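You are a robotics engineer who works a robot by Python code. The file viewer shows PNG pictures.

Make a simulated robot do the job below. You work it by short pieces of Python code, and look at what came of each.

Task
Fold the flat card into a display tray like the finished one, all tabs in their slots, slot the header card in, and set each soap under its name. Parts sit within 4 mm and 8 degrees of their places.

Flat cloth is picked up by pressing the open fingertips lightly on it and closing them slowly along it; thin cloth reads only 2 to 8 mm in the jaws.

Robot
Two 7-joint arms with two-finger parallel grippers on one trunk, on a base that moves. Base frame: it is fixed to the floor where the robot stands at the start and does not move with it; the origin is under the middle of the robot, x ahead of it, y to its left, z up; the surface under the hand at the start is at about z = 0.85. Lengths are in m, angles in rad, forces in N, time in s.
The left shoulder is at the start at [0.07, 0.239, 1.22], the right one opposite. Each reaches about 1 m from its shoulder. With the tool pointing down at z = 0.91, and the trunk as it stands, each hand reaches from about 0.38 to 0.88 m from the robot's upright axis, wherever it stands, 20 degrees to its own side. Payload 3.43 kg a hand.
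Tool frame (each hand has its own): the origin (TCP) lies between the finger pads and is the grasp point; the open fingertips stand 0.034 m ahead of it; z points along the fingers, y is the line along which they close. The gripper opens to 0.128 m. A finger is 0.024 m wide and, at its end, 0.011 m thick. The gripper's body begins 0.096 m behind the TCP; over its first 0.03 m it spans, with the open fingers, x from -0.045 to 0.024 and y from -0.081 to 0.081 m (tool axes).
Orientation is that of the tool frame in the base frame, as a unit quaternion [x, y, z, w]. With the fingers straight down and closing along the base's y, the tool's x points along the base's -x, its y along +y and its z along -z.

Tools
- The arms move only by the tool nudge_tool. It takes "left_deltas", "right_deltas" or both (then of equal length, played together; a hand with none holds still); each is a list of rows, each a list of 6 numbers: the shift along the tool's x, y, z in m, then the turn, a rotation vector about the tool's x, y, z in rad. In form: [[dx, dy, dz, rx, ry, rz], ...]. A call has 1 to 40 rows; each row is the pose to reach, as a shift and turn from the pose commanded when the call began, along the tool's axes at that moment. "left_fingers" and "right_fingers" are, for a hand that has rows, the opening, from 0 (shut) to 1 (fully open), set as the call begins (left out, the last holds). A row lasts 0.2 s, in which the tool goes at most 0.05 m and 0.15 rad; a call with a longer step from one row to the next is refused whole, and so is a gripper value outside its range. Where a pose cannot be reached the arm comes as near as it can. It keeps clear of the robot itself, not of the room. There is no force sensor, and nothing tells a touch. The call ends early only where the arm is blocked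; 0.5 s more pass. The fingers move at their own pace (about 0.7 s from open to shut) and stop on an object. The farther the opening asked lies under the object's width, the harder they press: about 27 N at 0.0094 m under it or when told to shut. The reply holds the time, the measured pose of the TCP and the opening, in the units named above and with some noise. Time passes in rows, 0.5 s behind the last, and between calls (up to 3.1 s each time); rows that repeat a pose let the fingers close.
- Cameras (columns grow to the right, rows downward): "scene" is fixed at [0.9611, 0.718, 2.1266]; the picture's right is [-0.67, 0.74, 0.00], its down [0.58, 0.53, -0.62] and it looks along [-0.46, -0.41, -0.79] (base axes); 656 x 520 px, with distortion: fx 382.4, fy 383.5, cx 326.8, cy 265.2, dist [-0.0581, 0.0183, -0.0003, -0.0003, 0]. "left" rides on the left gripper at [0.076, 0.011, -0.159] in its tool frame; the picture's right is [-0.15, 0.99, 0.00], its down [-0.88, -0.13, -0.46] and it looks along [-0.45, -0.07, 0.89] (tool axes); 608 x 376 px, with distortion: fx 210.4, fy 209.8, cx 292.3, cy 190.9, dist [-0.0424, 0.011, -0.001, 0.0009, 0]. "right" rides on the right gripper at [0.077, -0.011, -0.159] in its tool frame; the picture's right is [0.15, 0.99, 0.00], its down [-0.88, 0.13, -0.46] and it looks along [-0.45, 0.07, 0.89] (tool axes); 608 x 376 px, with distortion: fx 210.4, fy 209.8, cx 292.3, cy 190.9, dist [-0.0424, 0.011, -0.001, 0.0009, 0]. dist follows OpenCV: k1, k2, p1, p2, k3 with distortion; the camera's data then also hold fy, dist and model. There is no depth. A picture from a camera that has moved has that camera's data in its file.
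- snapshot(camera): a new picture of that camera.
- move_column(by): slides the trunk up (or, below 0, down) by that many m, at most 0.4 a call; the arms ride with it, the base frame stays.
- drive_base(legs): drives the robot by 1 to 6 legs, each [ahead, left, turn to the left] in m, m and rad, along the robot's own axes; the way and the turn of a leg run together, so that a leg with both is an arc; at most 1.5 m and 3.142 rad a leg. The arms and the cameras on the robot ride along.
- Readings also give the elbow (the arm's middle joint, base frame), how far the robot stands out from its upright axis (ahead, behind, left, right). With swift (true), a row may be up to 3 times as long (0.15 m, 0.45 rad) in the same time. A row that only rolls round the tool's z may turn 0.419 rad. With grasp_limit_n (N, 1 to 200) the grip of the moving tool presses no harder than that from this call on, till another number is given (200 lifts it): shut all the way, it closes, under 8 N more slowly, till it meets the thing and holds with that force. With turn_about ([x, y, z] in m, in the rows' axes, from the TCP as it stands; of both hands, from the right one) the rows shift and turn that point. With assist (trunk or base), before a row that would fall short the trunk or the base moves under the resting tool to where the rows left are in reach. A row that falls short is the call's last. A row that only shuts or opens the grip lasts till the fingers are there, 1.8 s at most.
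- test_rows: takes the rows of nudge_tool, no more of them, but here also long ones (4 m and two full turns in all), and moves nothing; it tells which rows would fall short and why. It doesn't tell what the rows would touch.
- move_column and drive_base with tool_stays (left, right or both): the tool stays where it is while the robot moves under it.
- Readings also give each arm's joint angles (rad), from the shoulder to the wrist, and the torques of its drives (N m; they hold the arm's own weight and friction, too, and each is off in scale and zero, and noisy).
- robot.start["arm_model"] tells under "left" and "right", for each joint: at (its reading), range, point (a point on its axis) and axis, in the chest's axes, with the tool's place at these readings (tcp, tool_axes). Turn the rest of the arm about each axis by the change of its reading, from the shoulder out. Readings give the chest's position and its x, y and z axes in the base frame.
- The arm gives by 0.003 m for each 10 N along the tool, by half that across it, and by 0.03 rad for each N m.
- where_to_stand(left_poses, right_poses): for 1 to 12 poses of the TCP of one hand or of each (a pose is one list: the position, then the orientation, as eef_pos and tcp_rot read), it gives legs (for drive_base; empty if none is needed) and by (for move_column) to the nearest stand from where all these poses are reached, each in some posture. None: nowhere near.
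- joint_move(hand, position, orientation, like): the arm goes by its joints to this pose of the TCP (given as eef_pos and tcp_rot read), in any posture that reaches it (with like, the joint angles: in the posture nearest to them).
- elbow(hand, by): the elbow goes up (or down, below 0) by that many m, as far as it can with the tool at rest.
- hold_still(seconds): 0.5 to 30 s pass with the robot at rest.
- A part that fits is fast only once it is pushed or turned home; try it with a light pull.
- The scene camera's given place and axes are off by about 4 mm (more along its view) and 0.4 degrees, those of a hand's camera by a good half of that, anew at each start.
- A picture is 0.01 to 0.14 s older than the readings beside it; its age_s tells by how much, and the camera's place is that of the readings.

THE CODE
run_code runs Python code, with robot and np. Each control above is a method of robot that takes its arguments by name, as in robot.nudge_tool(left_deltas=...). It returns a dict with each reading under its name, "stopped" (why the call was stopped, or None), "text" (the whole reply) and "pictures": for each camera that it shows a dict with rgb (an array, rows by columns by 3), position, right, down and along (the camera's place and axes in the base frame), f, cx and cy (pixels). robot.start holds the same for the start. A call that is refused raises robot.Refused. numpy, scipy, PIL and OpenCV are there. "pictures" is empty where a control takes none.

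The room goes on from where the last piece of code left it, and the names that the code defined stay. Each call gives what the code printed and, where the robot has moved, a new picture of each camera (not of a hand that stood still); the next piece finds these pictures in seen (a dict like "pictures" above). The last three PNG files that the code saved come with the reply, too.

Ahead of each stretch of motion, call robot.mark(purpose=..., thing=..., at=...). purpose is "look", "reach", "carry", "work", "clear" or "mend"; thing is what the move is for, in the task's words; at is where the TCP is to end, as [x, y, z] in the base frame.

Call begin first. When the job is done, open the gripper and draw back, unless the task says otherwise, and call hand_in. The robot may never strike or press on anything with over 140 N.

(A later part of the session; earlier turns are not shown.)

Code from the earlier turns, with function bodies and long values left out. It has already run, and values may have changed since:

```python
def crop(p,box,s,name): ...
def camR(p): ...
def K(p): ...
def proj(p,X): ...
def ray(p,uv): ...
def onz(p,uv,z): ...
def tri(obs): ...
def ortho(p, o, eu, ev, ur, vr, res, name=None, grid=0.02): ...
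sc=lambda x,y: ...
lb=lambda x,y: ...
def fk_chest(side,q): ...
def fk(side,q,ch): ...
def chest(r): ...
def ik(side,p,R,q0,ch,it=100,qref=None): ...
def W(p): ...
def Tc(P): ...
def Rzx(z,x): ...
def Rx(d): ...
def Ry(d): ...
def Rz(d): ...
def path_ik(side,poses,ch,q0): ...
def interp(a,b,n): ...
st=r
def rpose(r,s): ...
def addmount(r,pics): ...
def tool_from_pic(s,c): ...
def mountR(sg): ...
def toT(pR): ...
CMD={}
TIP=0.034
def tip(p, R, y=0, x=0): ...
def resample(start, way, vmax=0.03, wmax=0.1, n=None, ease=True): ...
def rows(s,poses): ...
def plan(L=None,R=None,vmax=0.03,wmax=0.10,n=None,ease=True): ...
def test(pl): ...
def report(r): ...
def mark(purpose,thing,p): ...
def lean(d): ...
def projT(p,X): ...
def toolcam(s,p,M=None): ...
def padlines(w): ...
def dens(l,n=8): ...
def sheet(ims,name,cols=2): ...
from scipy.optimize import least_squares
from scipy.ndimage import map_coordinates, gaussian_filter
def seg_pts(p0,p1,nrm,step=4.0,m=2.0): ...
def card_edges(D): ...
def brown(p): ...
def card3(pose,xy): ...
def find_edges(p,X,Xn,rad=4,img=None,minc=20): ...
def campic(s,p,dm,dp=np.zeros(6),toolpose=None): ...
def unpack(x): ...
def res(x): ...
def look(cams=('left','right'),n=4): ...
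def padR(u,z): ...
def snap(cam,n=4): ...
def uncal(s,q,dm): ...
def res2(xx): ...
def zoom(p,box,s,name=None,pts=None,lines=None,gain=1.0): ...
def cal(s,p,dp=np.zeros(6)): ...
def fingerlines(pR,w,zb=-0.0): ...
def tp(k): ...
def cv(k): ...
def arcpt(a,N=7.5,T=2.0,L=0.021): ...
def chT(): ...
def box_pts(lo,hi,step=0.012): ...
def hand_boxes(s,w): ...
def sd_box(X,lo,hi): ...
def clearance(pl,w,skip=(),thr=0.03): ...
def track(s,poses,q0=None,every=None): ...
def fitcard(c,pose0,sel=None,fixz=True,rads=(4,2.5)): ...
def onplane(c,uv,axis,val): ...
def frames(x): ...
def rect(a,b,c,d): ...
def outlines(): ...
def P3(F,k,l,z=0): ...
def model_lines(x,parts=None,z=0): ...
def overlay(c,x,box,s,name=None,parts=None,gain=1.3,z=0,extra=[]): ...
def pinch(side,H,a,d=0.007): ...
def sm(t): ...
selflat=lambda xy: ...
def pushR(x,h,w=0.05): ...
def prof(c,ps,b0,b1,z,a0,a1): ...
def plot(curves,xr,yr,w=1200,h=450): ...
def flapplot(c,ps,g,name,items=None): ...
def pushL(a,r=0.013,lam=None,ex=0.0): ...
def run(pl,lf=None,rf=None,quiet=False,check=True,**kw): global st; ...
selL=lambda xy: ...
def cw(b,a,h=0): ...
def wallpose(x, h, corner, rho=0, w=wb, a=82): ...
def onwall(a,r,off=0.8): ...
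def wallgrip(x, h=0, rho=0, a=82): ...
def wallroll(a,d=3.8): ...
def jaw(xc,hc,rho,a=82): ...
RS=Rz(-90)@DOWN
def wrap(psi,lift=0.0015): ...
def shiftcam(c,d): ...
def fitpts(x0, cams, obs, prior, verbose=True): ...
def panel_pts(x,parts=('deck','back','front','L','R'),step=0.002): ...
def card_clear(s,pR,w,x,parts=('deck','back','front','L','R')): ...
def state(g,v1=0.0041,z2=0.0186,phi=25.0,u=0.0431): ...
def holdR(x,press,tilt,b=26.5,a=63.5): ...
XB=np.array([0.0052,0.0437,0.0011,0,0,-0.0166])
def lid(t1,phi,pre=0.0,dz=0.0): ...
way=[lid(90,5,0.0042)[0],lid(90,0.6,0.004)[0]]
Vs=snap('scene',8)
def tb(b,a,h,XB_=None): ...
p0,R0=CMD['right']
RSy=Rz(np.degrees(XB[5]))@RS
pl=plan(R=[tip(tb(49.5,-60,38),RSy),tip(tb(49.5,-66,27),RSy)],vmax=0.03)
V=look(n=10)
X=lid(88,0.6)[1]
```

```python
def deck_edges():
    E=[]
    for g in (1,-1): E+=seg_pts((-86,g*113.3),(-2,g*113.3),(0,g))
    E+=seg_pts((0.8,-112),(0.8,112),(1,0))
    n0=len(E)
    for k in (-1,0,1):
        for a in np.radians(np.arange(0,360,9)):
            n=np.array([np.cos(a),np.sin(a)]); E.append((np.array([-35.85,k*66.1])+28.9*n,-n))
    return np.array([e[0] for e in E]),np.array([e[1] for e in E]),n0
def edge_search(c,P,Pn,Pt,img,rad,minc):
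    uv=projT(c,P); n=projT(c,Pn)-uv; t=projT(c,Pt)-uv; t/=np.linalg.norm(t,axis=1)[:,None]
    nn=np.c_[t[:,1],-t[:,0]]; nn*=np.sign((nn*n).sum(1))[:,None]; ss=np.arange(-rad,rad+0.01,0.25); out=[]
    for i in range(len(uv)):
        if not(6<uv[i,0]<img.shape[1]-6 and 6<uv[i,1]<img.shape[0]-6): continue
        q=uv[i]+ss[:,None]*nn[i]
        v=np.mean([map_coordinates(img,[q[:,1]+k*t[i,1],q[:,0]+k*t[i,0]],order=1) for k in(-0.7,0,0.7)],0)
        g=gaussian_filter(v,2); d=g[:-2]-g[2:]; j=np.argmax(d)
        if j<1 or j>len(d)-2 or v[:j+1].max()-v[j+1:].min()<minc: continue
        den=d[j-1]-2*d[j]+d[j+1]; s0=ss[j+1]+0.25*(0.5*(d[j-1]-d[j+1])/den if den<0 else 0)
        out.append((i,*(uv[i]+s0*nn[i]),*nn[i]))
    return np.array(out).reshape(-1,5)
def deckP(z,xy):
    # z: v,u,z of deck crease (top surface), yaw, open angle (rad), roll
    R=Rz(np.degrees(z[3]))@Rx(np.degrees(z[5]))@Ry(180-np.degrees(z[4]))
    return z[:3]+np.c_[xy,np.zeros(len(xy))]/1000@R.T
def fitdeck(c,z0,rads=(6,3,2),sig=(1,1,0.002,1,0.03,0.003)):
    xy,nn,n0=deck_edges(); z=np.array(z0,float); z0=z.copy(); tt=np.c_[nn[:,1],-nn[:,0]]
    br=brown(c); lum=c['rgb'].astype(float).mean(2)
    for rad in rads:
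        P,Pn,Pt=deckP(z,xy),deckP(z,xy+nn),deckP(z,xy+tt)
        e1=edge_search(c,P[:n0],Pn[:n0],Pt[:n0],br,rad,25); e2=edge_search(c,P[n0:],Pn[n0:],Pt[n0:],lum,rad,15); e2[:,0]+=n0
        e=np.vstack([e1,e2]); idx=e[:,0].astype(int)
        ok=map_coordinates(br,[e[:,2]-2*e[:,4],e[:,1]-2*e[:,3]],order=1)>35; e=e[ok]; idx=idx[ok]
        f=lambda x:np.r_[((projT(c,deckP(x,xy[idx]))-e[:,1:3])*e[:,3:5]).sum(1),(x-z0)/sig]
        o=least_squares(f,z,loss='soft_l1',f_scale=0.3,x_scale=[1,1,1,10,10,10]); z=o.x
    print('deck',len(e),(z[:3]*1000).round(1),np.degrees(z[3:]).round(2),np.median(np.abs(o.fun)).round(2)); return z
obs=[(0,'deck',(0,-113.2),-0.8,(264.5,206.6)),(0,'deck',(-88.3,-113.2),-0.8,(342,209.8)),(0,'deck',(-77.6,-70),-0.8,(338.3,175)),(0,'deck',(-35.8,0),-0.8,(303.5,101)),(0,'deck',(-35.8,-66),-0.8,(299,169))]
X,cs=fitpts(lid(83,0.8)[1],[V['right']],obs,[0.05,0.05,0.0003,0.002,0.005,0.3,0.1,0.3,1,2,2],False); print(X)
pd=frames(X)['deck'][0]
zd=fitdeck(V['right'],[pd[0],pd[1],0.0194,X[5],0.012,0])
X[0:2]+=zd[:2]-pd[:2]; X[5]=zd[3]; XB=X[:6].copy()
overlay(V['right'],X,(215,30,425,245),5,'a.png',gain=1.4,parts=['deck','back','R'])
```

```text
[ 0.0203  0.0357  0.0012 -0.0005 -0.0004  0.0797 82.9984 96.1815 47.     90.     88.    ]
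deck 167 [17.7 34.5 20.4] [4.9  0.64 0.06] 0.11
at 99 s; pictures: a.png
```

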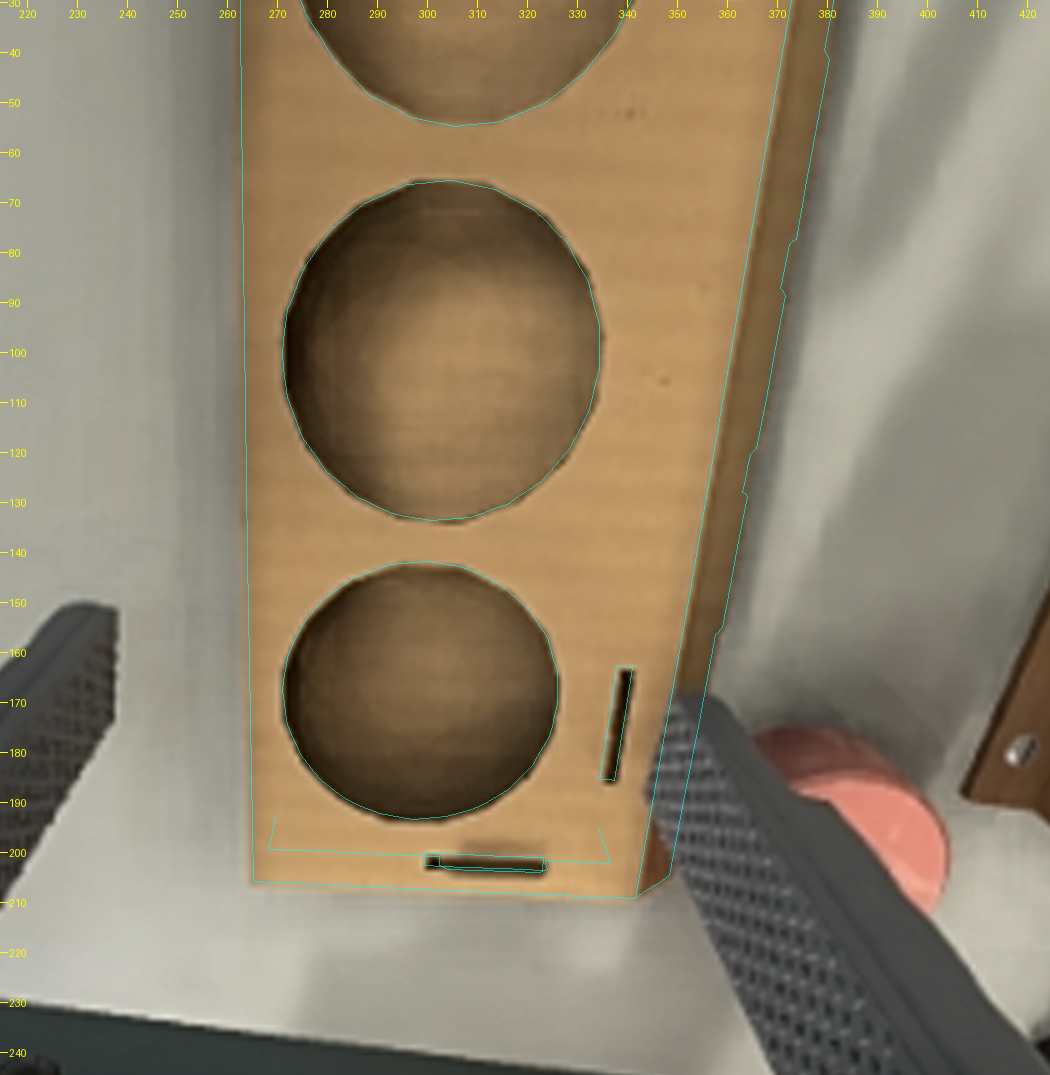

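```python
piv=CMD['left'][0]+CMD['left'][1][:,2]*(TIP-0.002)
Rq=Rz(-5.0)
Lt=(piv+Rq@(CMD['left'][0]-piv),Rq@CMD['left'][1])
pq=piv+Rq@(XB[:3]-piv); XB=np.array([pq[0],pq[1],0.0011,0,0,XB[5]-np.radians(5)]); print(XB)
RSy=Rz(np.degrees(XB[5]))@RS
pl=plan(L=[Lt],R=[tip(tb(47.5,-45,26),RSy)],vmax=0.01,wmax=0.03)
mark('mend','tray (turn it back square)',Lt[0])
run(pl)
V=look(n=8)
pd=frames(np.r_[XB,83,96.3,47,90,88])['deck'][0]
zd=fitdeck(V['right'],[pd[0],pd[1],0.0198,XB[5],0.012,0],rads=(8,4,2))
XB[0:2]+=zd[:2]-pd[:2]; XB[5]=zd[3]; X=np.r_[XB,83,96.3,47,90,88]; print(XB,V['right']['tool'][0]-CMD['right'][0])
overlay(V['right'],X,(215,30,425,245),5,'a.png',gain=1.4,parts=['deck','back','R'])
```

```text
[ 0.0098  0.0403  0.0011  0.      0.     -0.0017]
left tcp [ 82.1 183.   17.8] tip [ 79.  149.1  17.6] err [ 0.1 -1.1 -1.2] [ 0.3 -0.2  0.2] w 0.0009
    q [0.754, 0.494, -0.757, 0.937, -0.735, 1.45, -0.19] tau [26.46, 6.63, 8.05, 6.09, 1.27, -0.06, -0.09] elb [-0.23  0.46  0.1 ]
right tcp [57.8 -5.  61.5] tip [57.7 -5.2 27.5] err [ 0.5 -0.2  1.5] [-0.3  0.1 -0.1] w 0.108
    q [1.421, 0.33, -1.529, 1.536, -1.716, 1.56, -0.37] tau [28.1, -0.8, 10.37, 0.37, -0.02, 0.17, -0.02] elb [-0.1  -0.31  0.31]
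stopped None clock 100.7 chest [-0.5751  0.0439  0.3696]
deck 178 [ 9.8 39.7 17.8] [0.41 0.47 0.04] 0.1
[0.012  0.0397 0.0011 0.     0.     0.0072] [ 0.0006 -0.0002  0.0003]
at 101 s; pictures: scene, right, left, a.png
```

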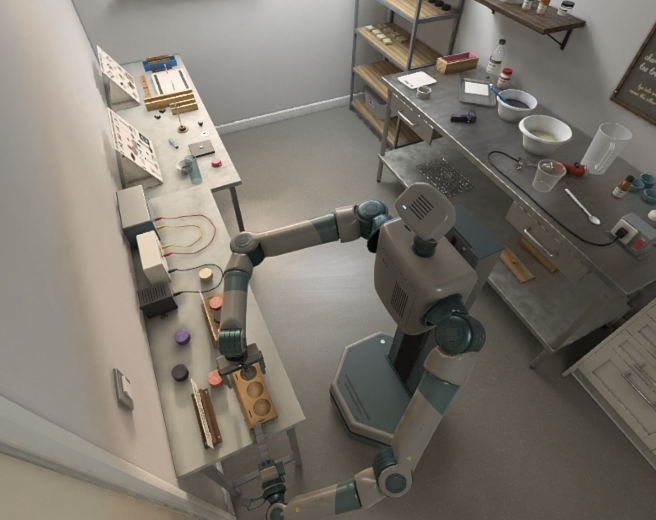

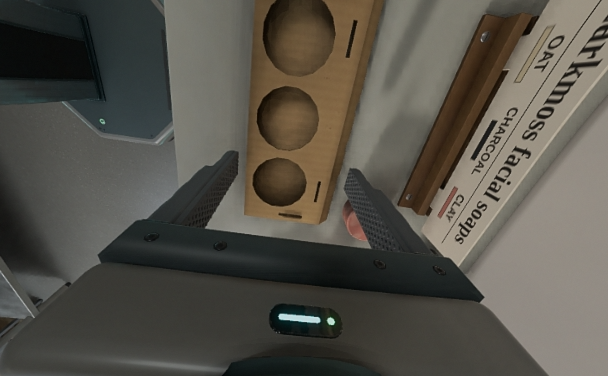

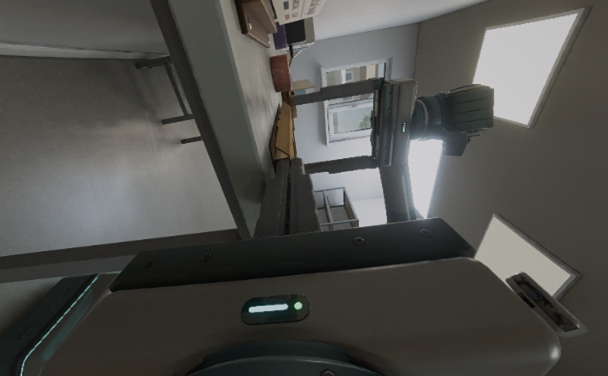

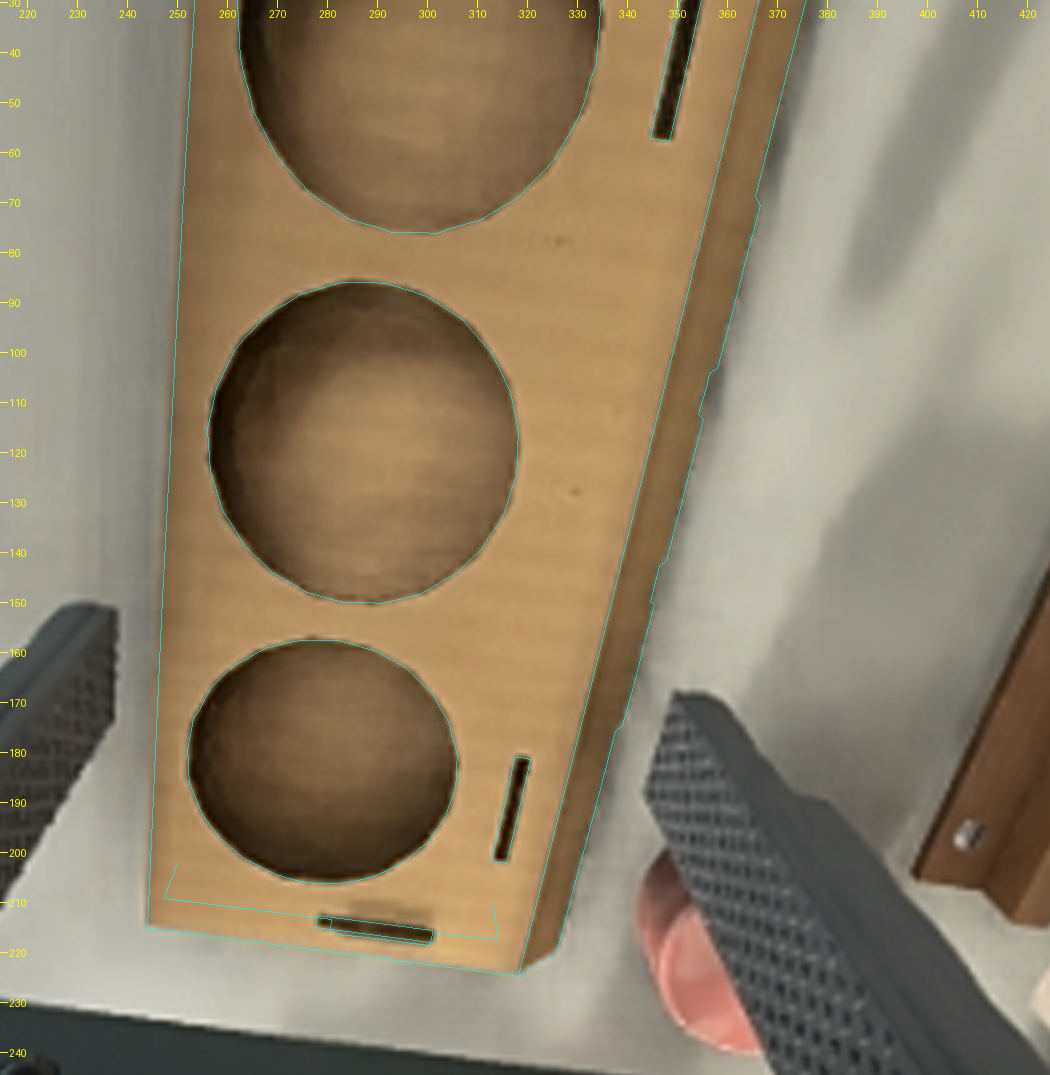

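```python
RSy=Rz(np.degrees(XB[5]))@RS
Lq=CMD['left']
pl=plan(R=[tip(tb(47,-45,20),RSy),tip(tb(47,-45,6.5),RSy)],vmax=0.01)
mark('work','back wall of the card (tabs into their slots)',tip(tb(43,-45,4),RSy)[0])
run(pl,quiet=True)
pl={'right':[tip(tb(44.5,-45,5.2),RSy),tip(tb(43.2,-45,3.8),RSy)],'left':[(Lq[0]+[0,0,0.0008],Lq[1])]*2}
run(pl,rf=0.0905)
V=look(n=10)
pd=frames(np.r_[XB,83,96.3,47,90,88])['deck'][0]
zd=fitdeck(V['right'],[pd[0],pd[1],0.0194,XB[5],0.012,0],rads=(8,4,2))
X=np.r_[XB,83,96.3,84,90,88]; X[0:2]+=zd[:2]-pd[:2]; X[5]=zd[3]
overlay(V['right'],X,(215,30,425,245),5,'a.png',gain=1.4,parts=['deck','back','R'])
sheet([zoom(V['left'],(255,105,315,195),10,gain=1.8),overlay(V['left'],X,(255,105,315,195),10,gain=1.8)],'b.png')
```

```text
left tcp [ 80.8 183.4  19.3] tip [ 77.6 149.6  19.1] err [-1.3 -0.6 -0.5] [ 0.3 -0.3  0.1] w 0.001
    q [0.752, 0.496, -0.757, 0.941, -0.735, 1.449, -0.19] tau [27.41, 4.97, 7.49, 6.27, 1.56, -0.08, -0.05] elb [-0.23  0.46  0.1 ]
right tcp [55.8 -4.6 41.1] tip [55.7 -4.8  7.1] err [0.3 0.4 3.3] [-0.3  0.1 -0. ] w 0.0929
    q [1.395, 0.328, -1.545, 1.529, -1.74, 1.538, -0.38] tau [24.7, -0.53, 9.11, 2.12, 0.26, 0.16, -0.02] elb [-0.1  -0.31  0.3 ]
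stopped None clock 103.0 chest [-0.5753  0.0439  0.3697]
deck 167 [10.2 40.9 18.9] [0.53 0.71 0.11] 0.13
at 103 s; pictures: scene, right, a.png, b.png
```

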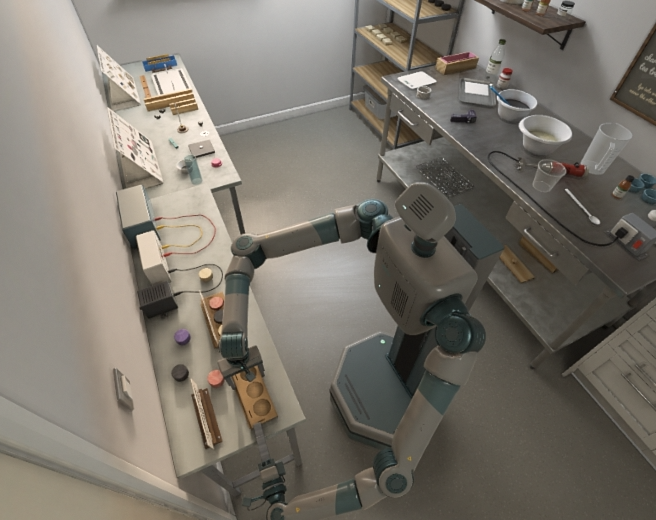

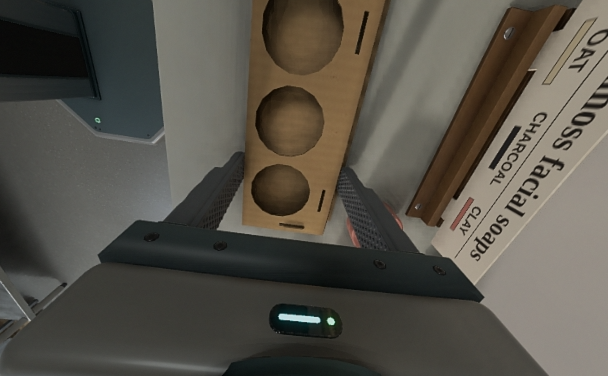

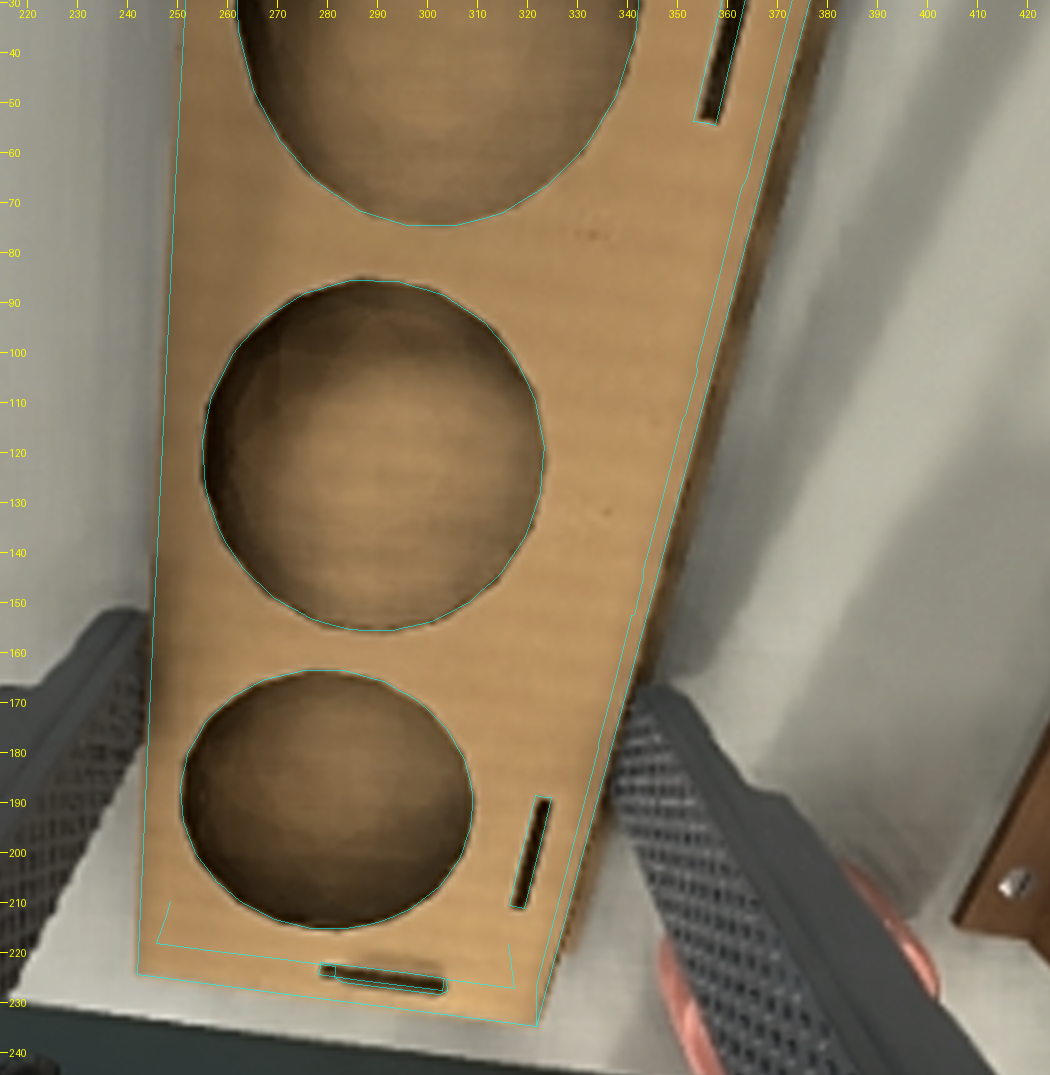

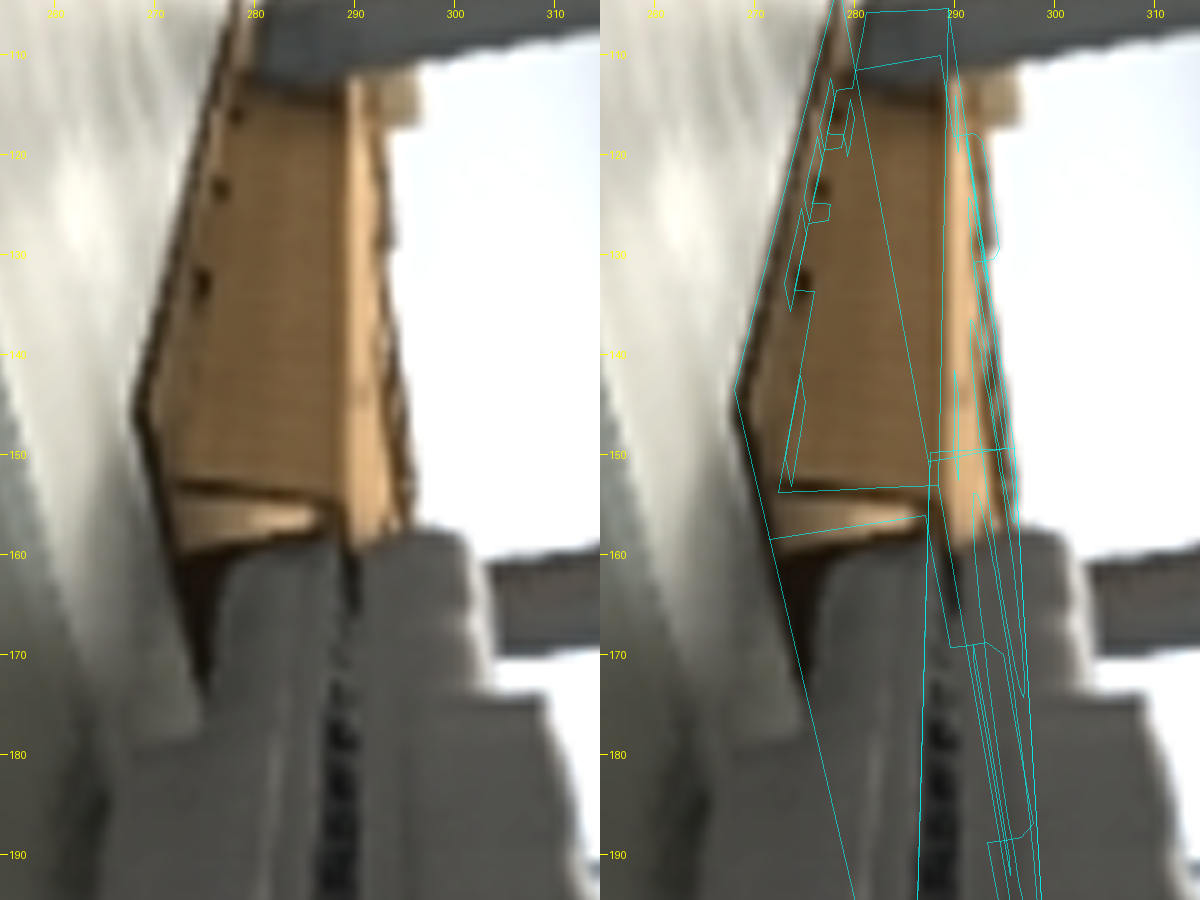

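```python
pl={'right':[tip(tb(42.8,-45,2.0),RSy)],'left':[(Lq[0]+[0,0,-0.0028],Lq[1])]}
run(pl,quiet=True)
run({'right':[tip(tb(42.0,-45,2.0),RSy)]},rf=0.0873)
V=look(n=10)
zd=fitdeck(V['right'],[zd[0],zd[1],0.0194,zd[3],0.0,0],rads=(4,2))
X=np.r_[XB,83,96.3,88,90,88]; X[0:2]+=zd[:2]-pd[:2]; X[5]=zd[3]
overlay(V['right'],X,(225,130,385,245),7,'a.png',gain=1.4,parts=['R'])
zoom(V['left'],(255,105,315,175),14,'b.png',gain=2.0)
```

```text
left tcp [ 83.2 183.5  19.3] tip [ 79.9 149.7  19.3] err [ 1.1 -0.5  3.1] [-0.1 -0.2 -0. ] w 0.001
    q [0.756, 0.489, -0.757, 0.922, -0.733, 1.461, -0.199] tau [25.46, 5.47, 6.88, 5.01, 0.52, -0.67, 0.04] elb [-0.23  0.46  0.1 ]
right tcp [55.4 -4.6 40.8] tip [55.4 -4.8  6.8] err [1.1 0.4 4.8] [-0.4 -0.2 -0.2] w 0.0925
    q [1.393, 0.328, -1.545, 1.529, -1.745, 1.534, -0.377] tau [22.67, -2.27, 7.86, 1.36, 0.98, -0.1, 0.0] elb [-0.1  -0.31  0.3 ]
stopped None clock 104.0 chest [-0.5755  0.0435  0.369 ]
deck 167 [ 9.6 41.1 18.3] [0.51 0.55 0.07] 0.13
at 104 s; pictures: scene, a.png, b.png
```

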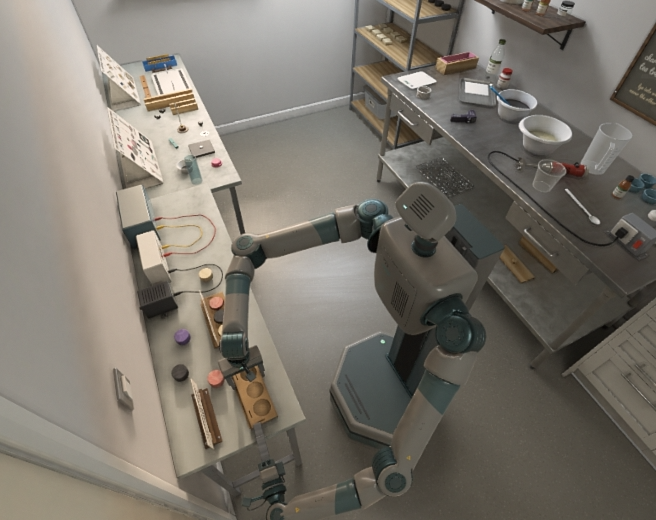

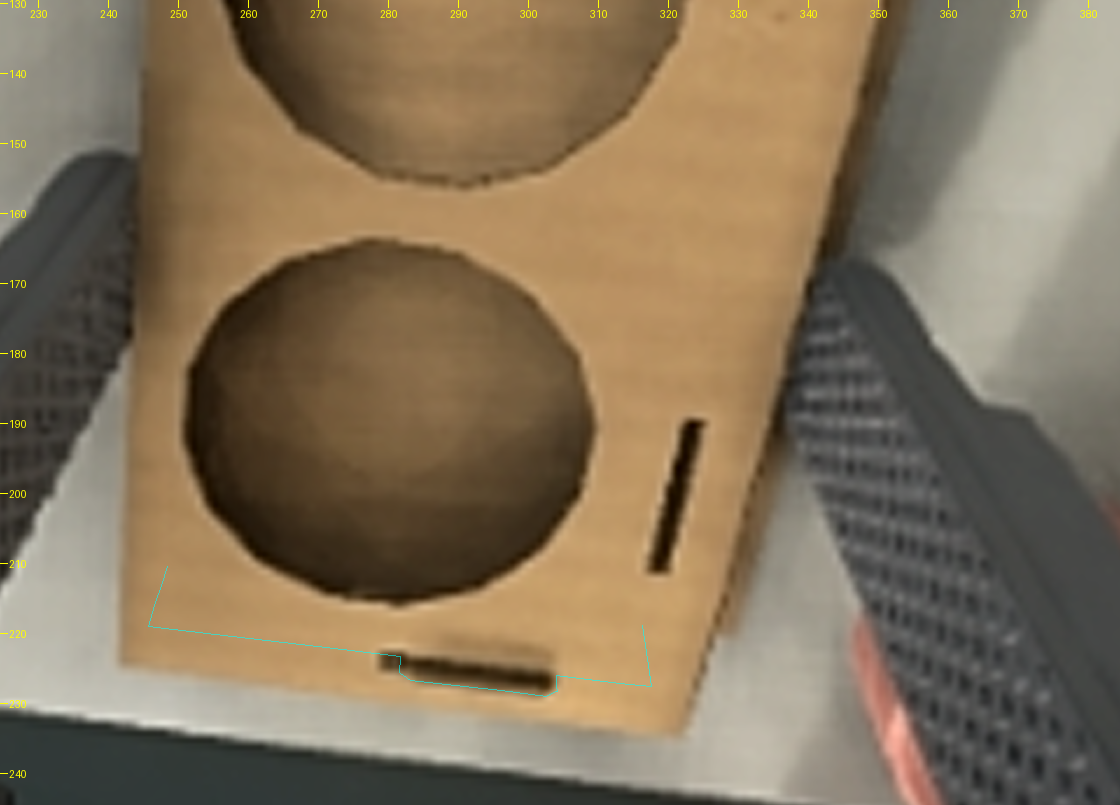

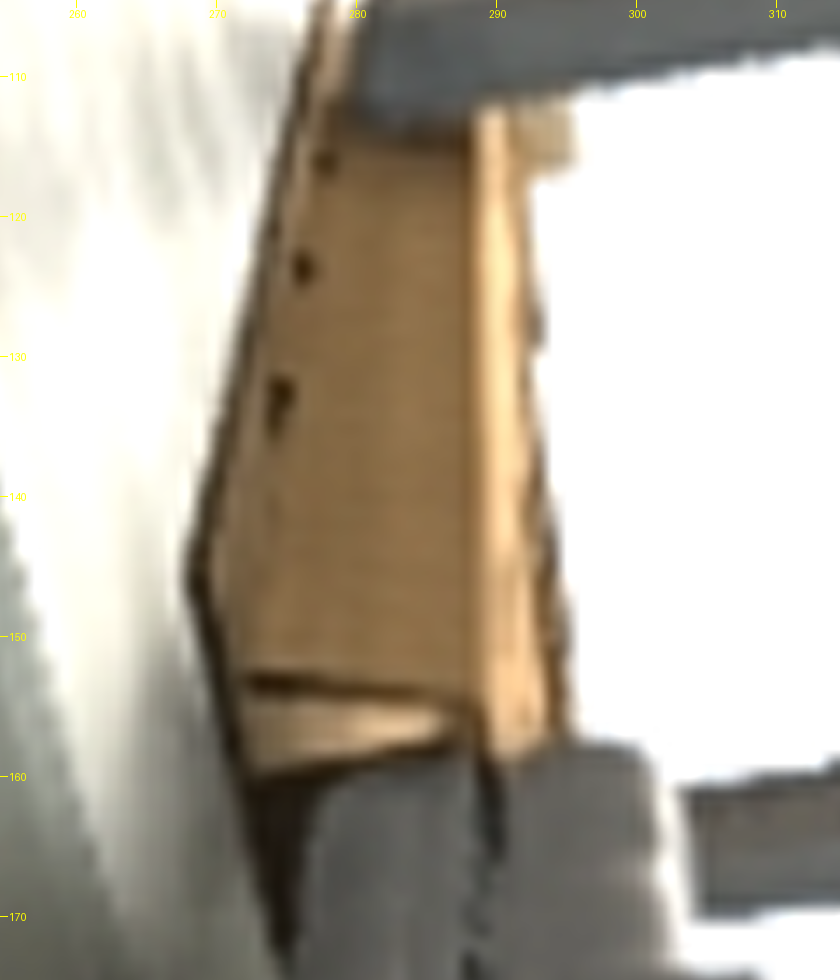

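```python
pl=plan(L=[(Lq[0]+[0,0,-0.0005],Lq[1])],R=[tip(tb(42.2,-45,5.3),RSy)],n=5,ease=False)
run(pl)
V=look(n=10)
zd=fitdeck(V['right'],[zd[0],zd[1],0.0194,zd[3],0.0,0],rads=(4,2))
X=np.r_[XB,83,96.3,88,90,88]; X[0:2]+=zd[:2]-pd[:2]; X[5]=zd[3]
overlay(V['right'],X,(225,130,385,245),7,'a.png',gain=1.4,parts=['R'])
zoom(V['left'],(255,105,315,175),14,'b.png',gain=2.0)
```

```text
left tcp [ 80.8 182.7  19.4] tip [ 77.5 148.8  19.3] err [-1.3 -1.4  0.9] [ 0.2 -0.2  0. ] w 0.001
    q [0.754, 0.494, -0.757, 0.937, -0.733, 1.454, -0.192] tau [24.48, 6.14, 7.06, 5.87, 0.93, -0.35, 0.02] elb [-0.23  0.46  0.1 ]
right tcp [52.6 -5.6 39.8] tip [52.5 -5.7  5.8] err [-1.8 -0.6  0.5] [-0.2  0.3 -0.2] w 0.0898
    q [1.393, 0.332, -1.543, 1.534, -1.737, 1.539, -0.374] tau [27.56, -1.82, 10.94, 0.87, 0.17, 0.13, -0.12] elb [-0.1  -0.31  0.3 ]
stopped None clock 105.4 chest [-0.5743  0.0431  0.3691]
deck 166 [ 8.1 39.9 19.7] [0.42 0.63 0.1 ] 0.13
at 105 s; pictures: scene, a.png, b.png
```

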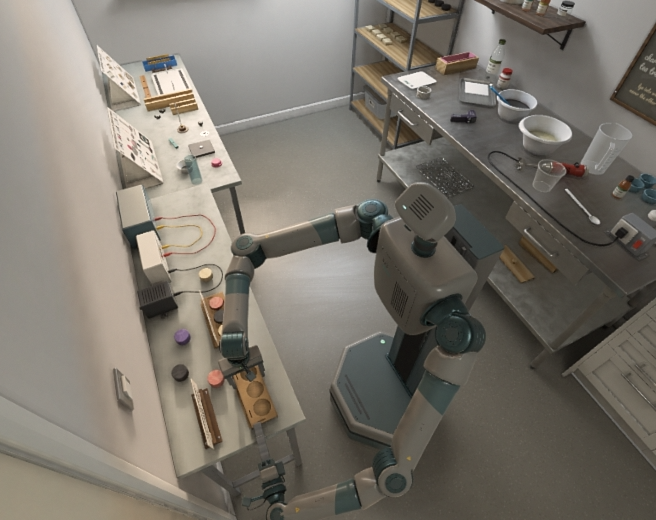

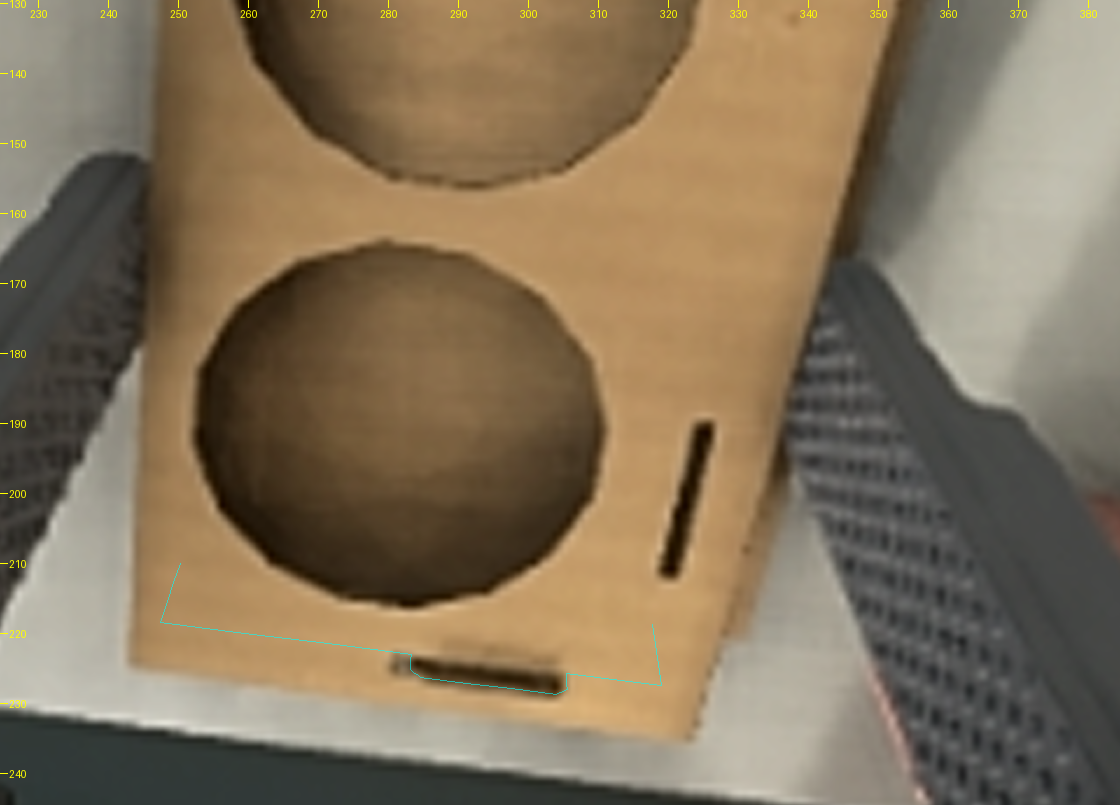

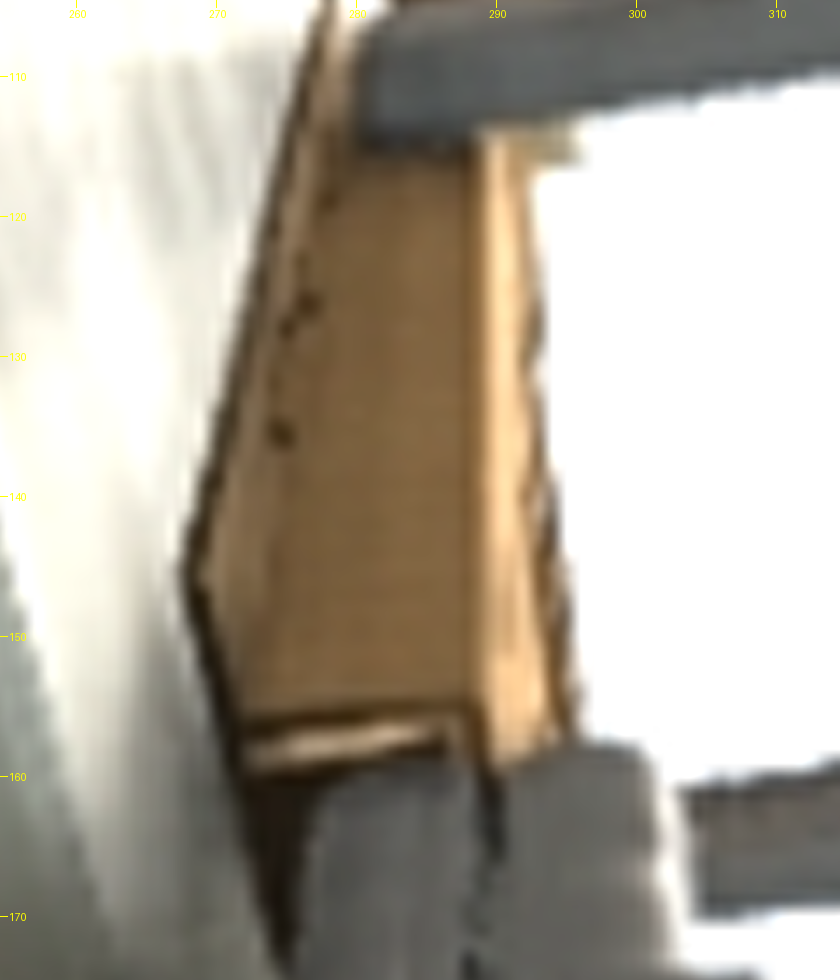

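```python
V=look(n=16)
c=V['left']
def sharp(c,s=0.8,a=1.0):
    q=dict(c); f=c['rgb'].astype(float); q['rgb']=np.clip(f+a*(f-gaussian_filter(f,(s,s,0))),0,255); return q
obs=[(0,'base',(95.8,104.9),0,(268.3,145.2)),(0,'base',(79.8,105.7),0.8,(271.8,160)),(0,'L',(79.8,12),0,(283.5,158.2)),(0,'back',(-15.3,113.2),0,(272,156.5)),(0,'back',(0,113.2),0,(288.6,155.4)),
(0,'back',(-16.5,52),0,(274.6,135.7)),(0,'back',(-16.5,14.5),0,(276.5,126.3)),
(1,'deck',(0.8,-113.2),-0.8,(242.8,224.5)),(1,'deck',(-89,-113.2),-0.8,(323.5,235.3)),(1,'base',(95.8,-104.9),0.8,(330.6,220.8)),(1,'R',(40.3,-18.5),0,(283.5,224.6)),(1,'deck',(-77.6,-70),-0.8,(322.6,201))]
X[8]=88
Xc,cs=fitpts(X,[V['left'],V['right']],obs,[0.05,0.05,0.0003,0.002,0.003,0.1,50,50,20,2,2])
F=frames(Xc); pb,Rb=F['base']
print('tab tip in base',Rb.T@(P3(F,'back',[(-17.8,0)])[0]-pb)*1000,'crease3',Rb.T@(F['back'][0]-pb)*1000)
sheet([zoom(sharp(c),(262,112,297,167),17,gain=2.0),overlay(sharp(cs[0]),Xc,(262,112,297,167),17,gain=2.0,parts=['base','back','L'])],'a.png')
```

```text
x [ 0.0104  0.0402  0.001   0.      0.0003  0.0066 81.7907 97.7039 85.0286 90.0108 87.7442] 
sd [0.0008 0.0012 0.0003 0.0019 0.0028 0.0047 1.4531 1.4338 2.0955 1.9206 1.5668] 
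res [-0.2  0.   0.6  0.2 -0.2 -0.   0.3 -0.3 -0.4 -0.3  0.2 -0.1 -0.1  0.4 -0.1  0.3  0.3  0.1  0.7  0.  -0.2 -0.1 -0.6 -0.3]
tab tip in base [87.4966  0.      0.3809] crease3 [85.7977  0.     18.0996]
at 105 s; pictures: a.png
```

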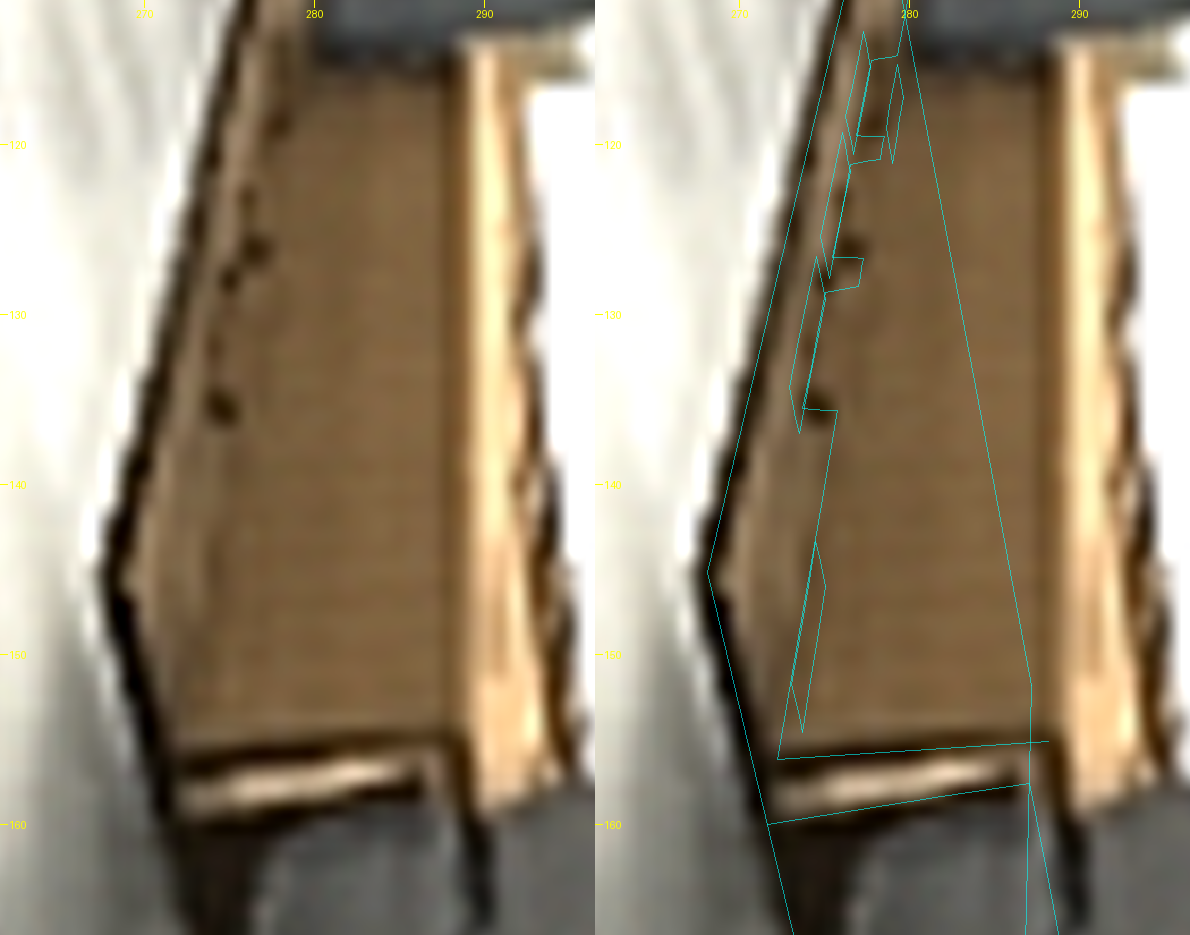

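```python
import inspect
print(CMD)
C=look(('left','right'),4)
from PIL import Image
for k in C:
    Image.fromarray(C[k]['rgb'].astype(np.uint8)).resize((1216,752),Image.LANCZOS).save(f'{k}_now.png')
```

```text
{'left': (array([0.0821, 0.1841, 0.0185]), array([[ 0.9953, -0.0104, -0.0958],
       [-0.0958,  0.001 , -0.9954],
       [ 0.0105,  0.9999,  0.    ]])), 'right': (array([ 0.0545, -0.005 ,  0.0393]), array([[-0.0072,  1.    ,  0.    ],
       [ 1.    ,  0.0072,  0.    ],
       [ 0.    ,  0.    , -1.    ]]))}
at 105 s; pictures: left_now.png, right_now.png
```

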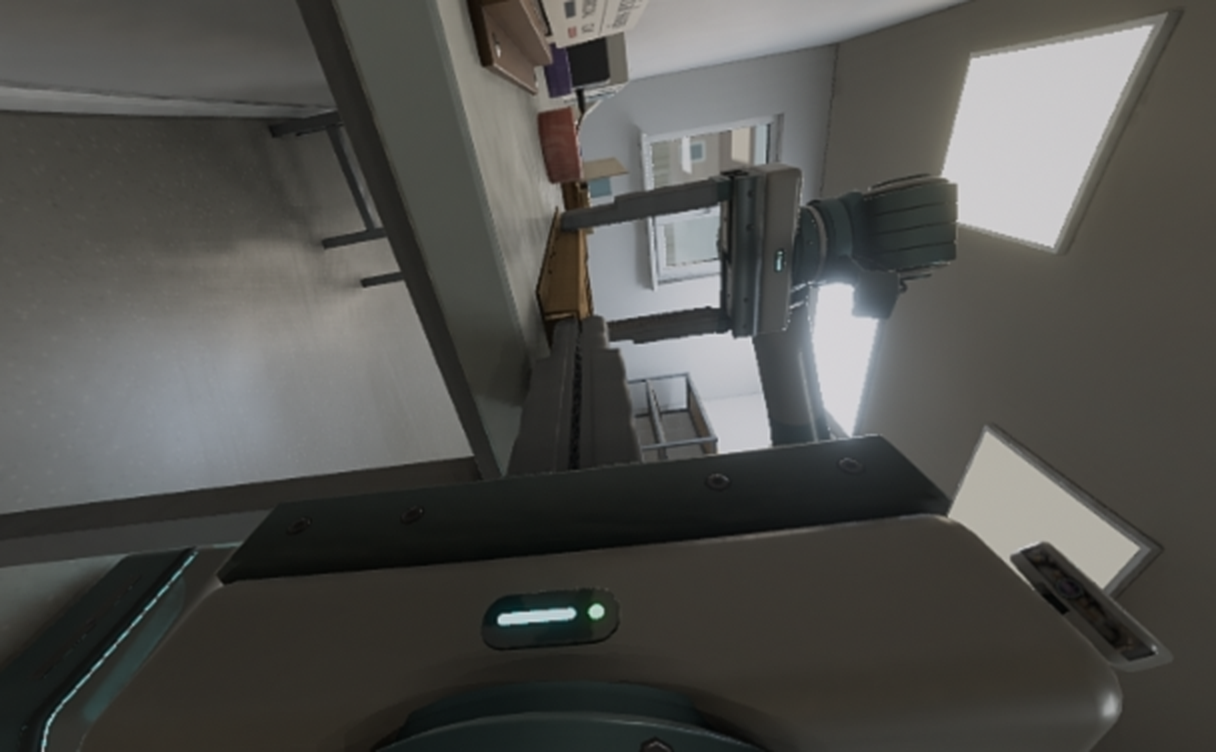

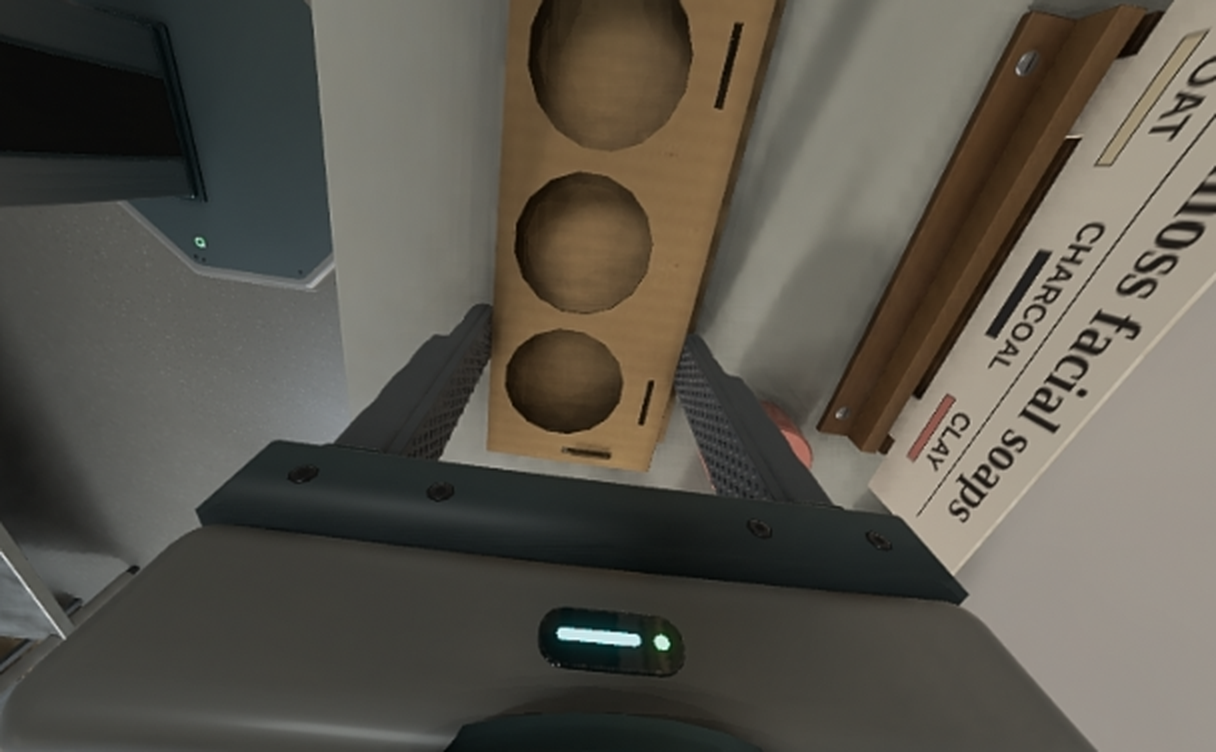

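```python
C=look(('left','right'),8)
zd=fitdeck(C['right'],zd)
zoom(C['left'],(255,85,315,175),10,'l_zoom.png',gain=1.8)
zoom(C['right'],(300,0,400,240),4,'r_zoom.png',gain=1.4)
print(st['text'])
```

```text
deck 165 [ 8.1 39.9 19.7] [0.42 0.71 0.16] 0.12
clock: 105.4
left_eef_pos: [0.8593, 0.3591, 0.8694]
left_tcp_rot: [0.687, -0.173, -0.163, 0.687]
left_width: 0.001
left_joint angles: [0.754, 0.494, -0.757, 0.937, -0.733, 1.454, -0.192]
left_joint torques: [24.48, 6.14, 7.06, 5.87, 0.93, -0.35, 0.02]
left_elbow: [0.6806, 0.7345, 0.9501]
right_eef_pos: [0.7627, 0.1951, 0.8898]
right_tcp_rot: [0.828, 0.561, -0.003, -0.001]
right_width: 0.0898
right_joint angles: [1.393, 0.332, -1.543, 1.534, -1.737, 1.539, -0.374]
right_joint torques: [27.56, -1.82, 10.94, 0.87, 0.17, 0.13, -0.12]
right_elbow: [0.5056, -0.0272, 1.1469]
left joints allow a turn about the tool's z of: [2.967, -3.491]
right joints allow a turn about the tool's z of: [3.491, -2.618]
trunk travel left (down, up): [-0.7, 0.24]
robot x, y, heading: [0.1928, 0.4779, -0.385]
stands out: [0.777, 0.299, 0.507, 0.416]
chest position: [0.1997, 0.4751, 1.2191]
chest axes: [[0.9258, -0.3779, -0.0045], [0.3779, 0.9259, -0.0008], [0.0044, -0.001, 1.0]]
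at 105 s; pictures: l_zoom.png, r_zoom.png
```

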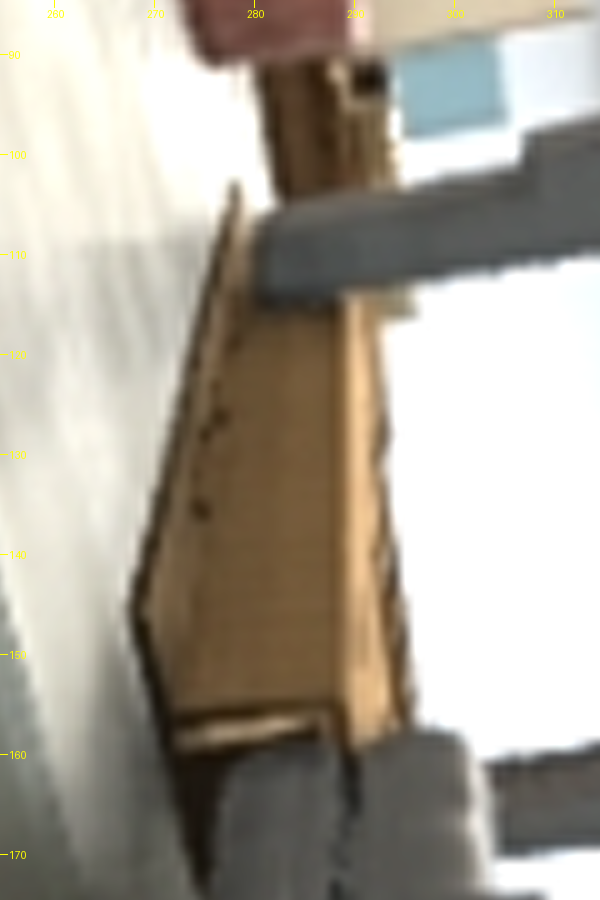

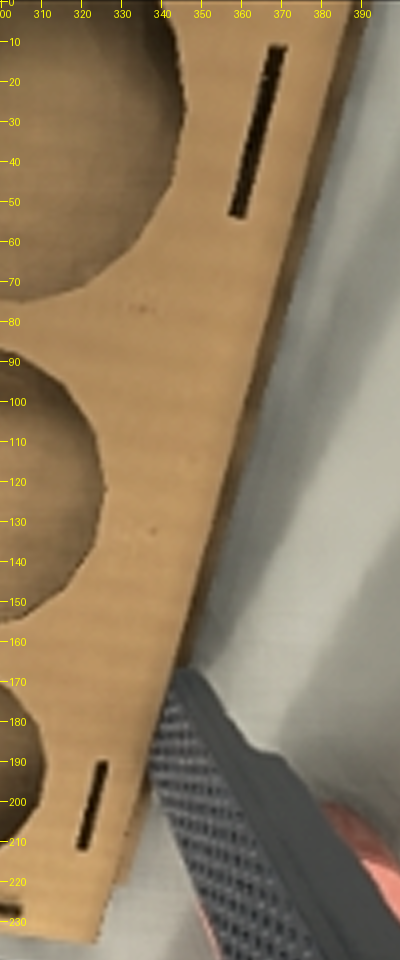

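```python
Lg=(CMD['left'][0]+[0,0,-0.0035],CMD['left'][1]); Rg=tip(tb(42.2,-45,2.6),RSy)
mark('work','press the back tabs of the card into their slots',Lg[0])
pl=plan(L=[Lg],R=[Rg],n=3)
run(pl)
C=look(('left','right'),8)
zd=fitdeck(C['right'],zd)
a=zoom(C['left'],(255,85,315,175),10,'l_zoom.png',gain=1.8)
zoom(C['right'],(300,0,400,240),4,'r_zoom.png',gain=1.4)
```

```text
left tcp [ 82.1 183.4  18.1] tip [ 78.8 149.6  18.2] err [ 0.  -0.7  3.1] [-0.1 -0.3  0. ] w 0.001
    q [0.756, 0.489, -0.756, 0.92, -0.731, 1.463, -0.201] tau [22.04, 5.53, 5.14, 3.54, -0.59, -0.86, -0.09] elb [-0.22  0.46  0.1 ]
right tcp [53.7 -5.9 40.5] tip [53.6 -6.   6.5] err [-0.7 -0.9  3.9] [-0.2  0.3 -0.2] w 0.09
    q [1.391, 0.328, -1.545, 1.527, -1.738, 1.538, -0.377] tau [24.39, -3.03, 9.61, 1.11, 0.31, -0.45, -0.08] elb [-0.1  -0.31  0.3 ]
stopped None clock 106.3 chest [-0.5756  0.0432  0.3703]
deck 165 [ 8.1 39.2 19.1] [0.34 0.78 0.17] 0.12
at 106 s; pictures: scene, l_zoom.png, r_zoom.png
```

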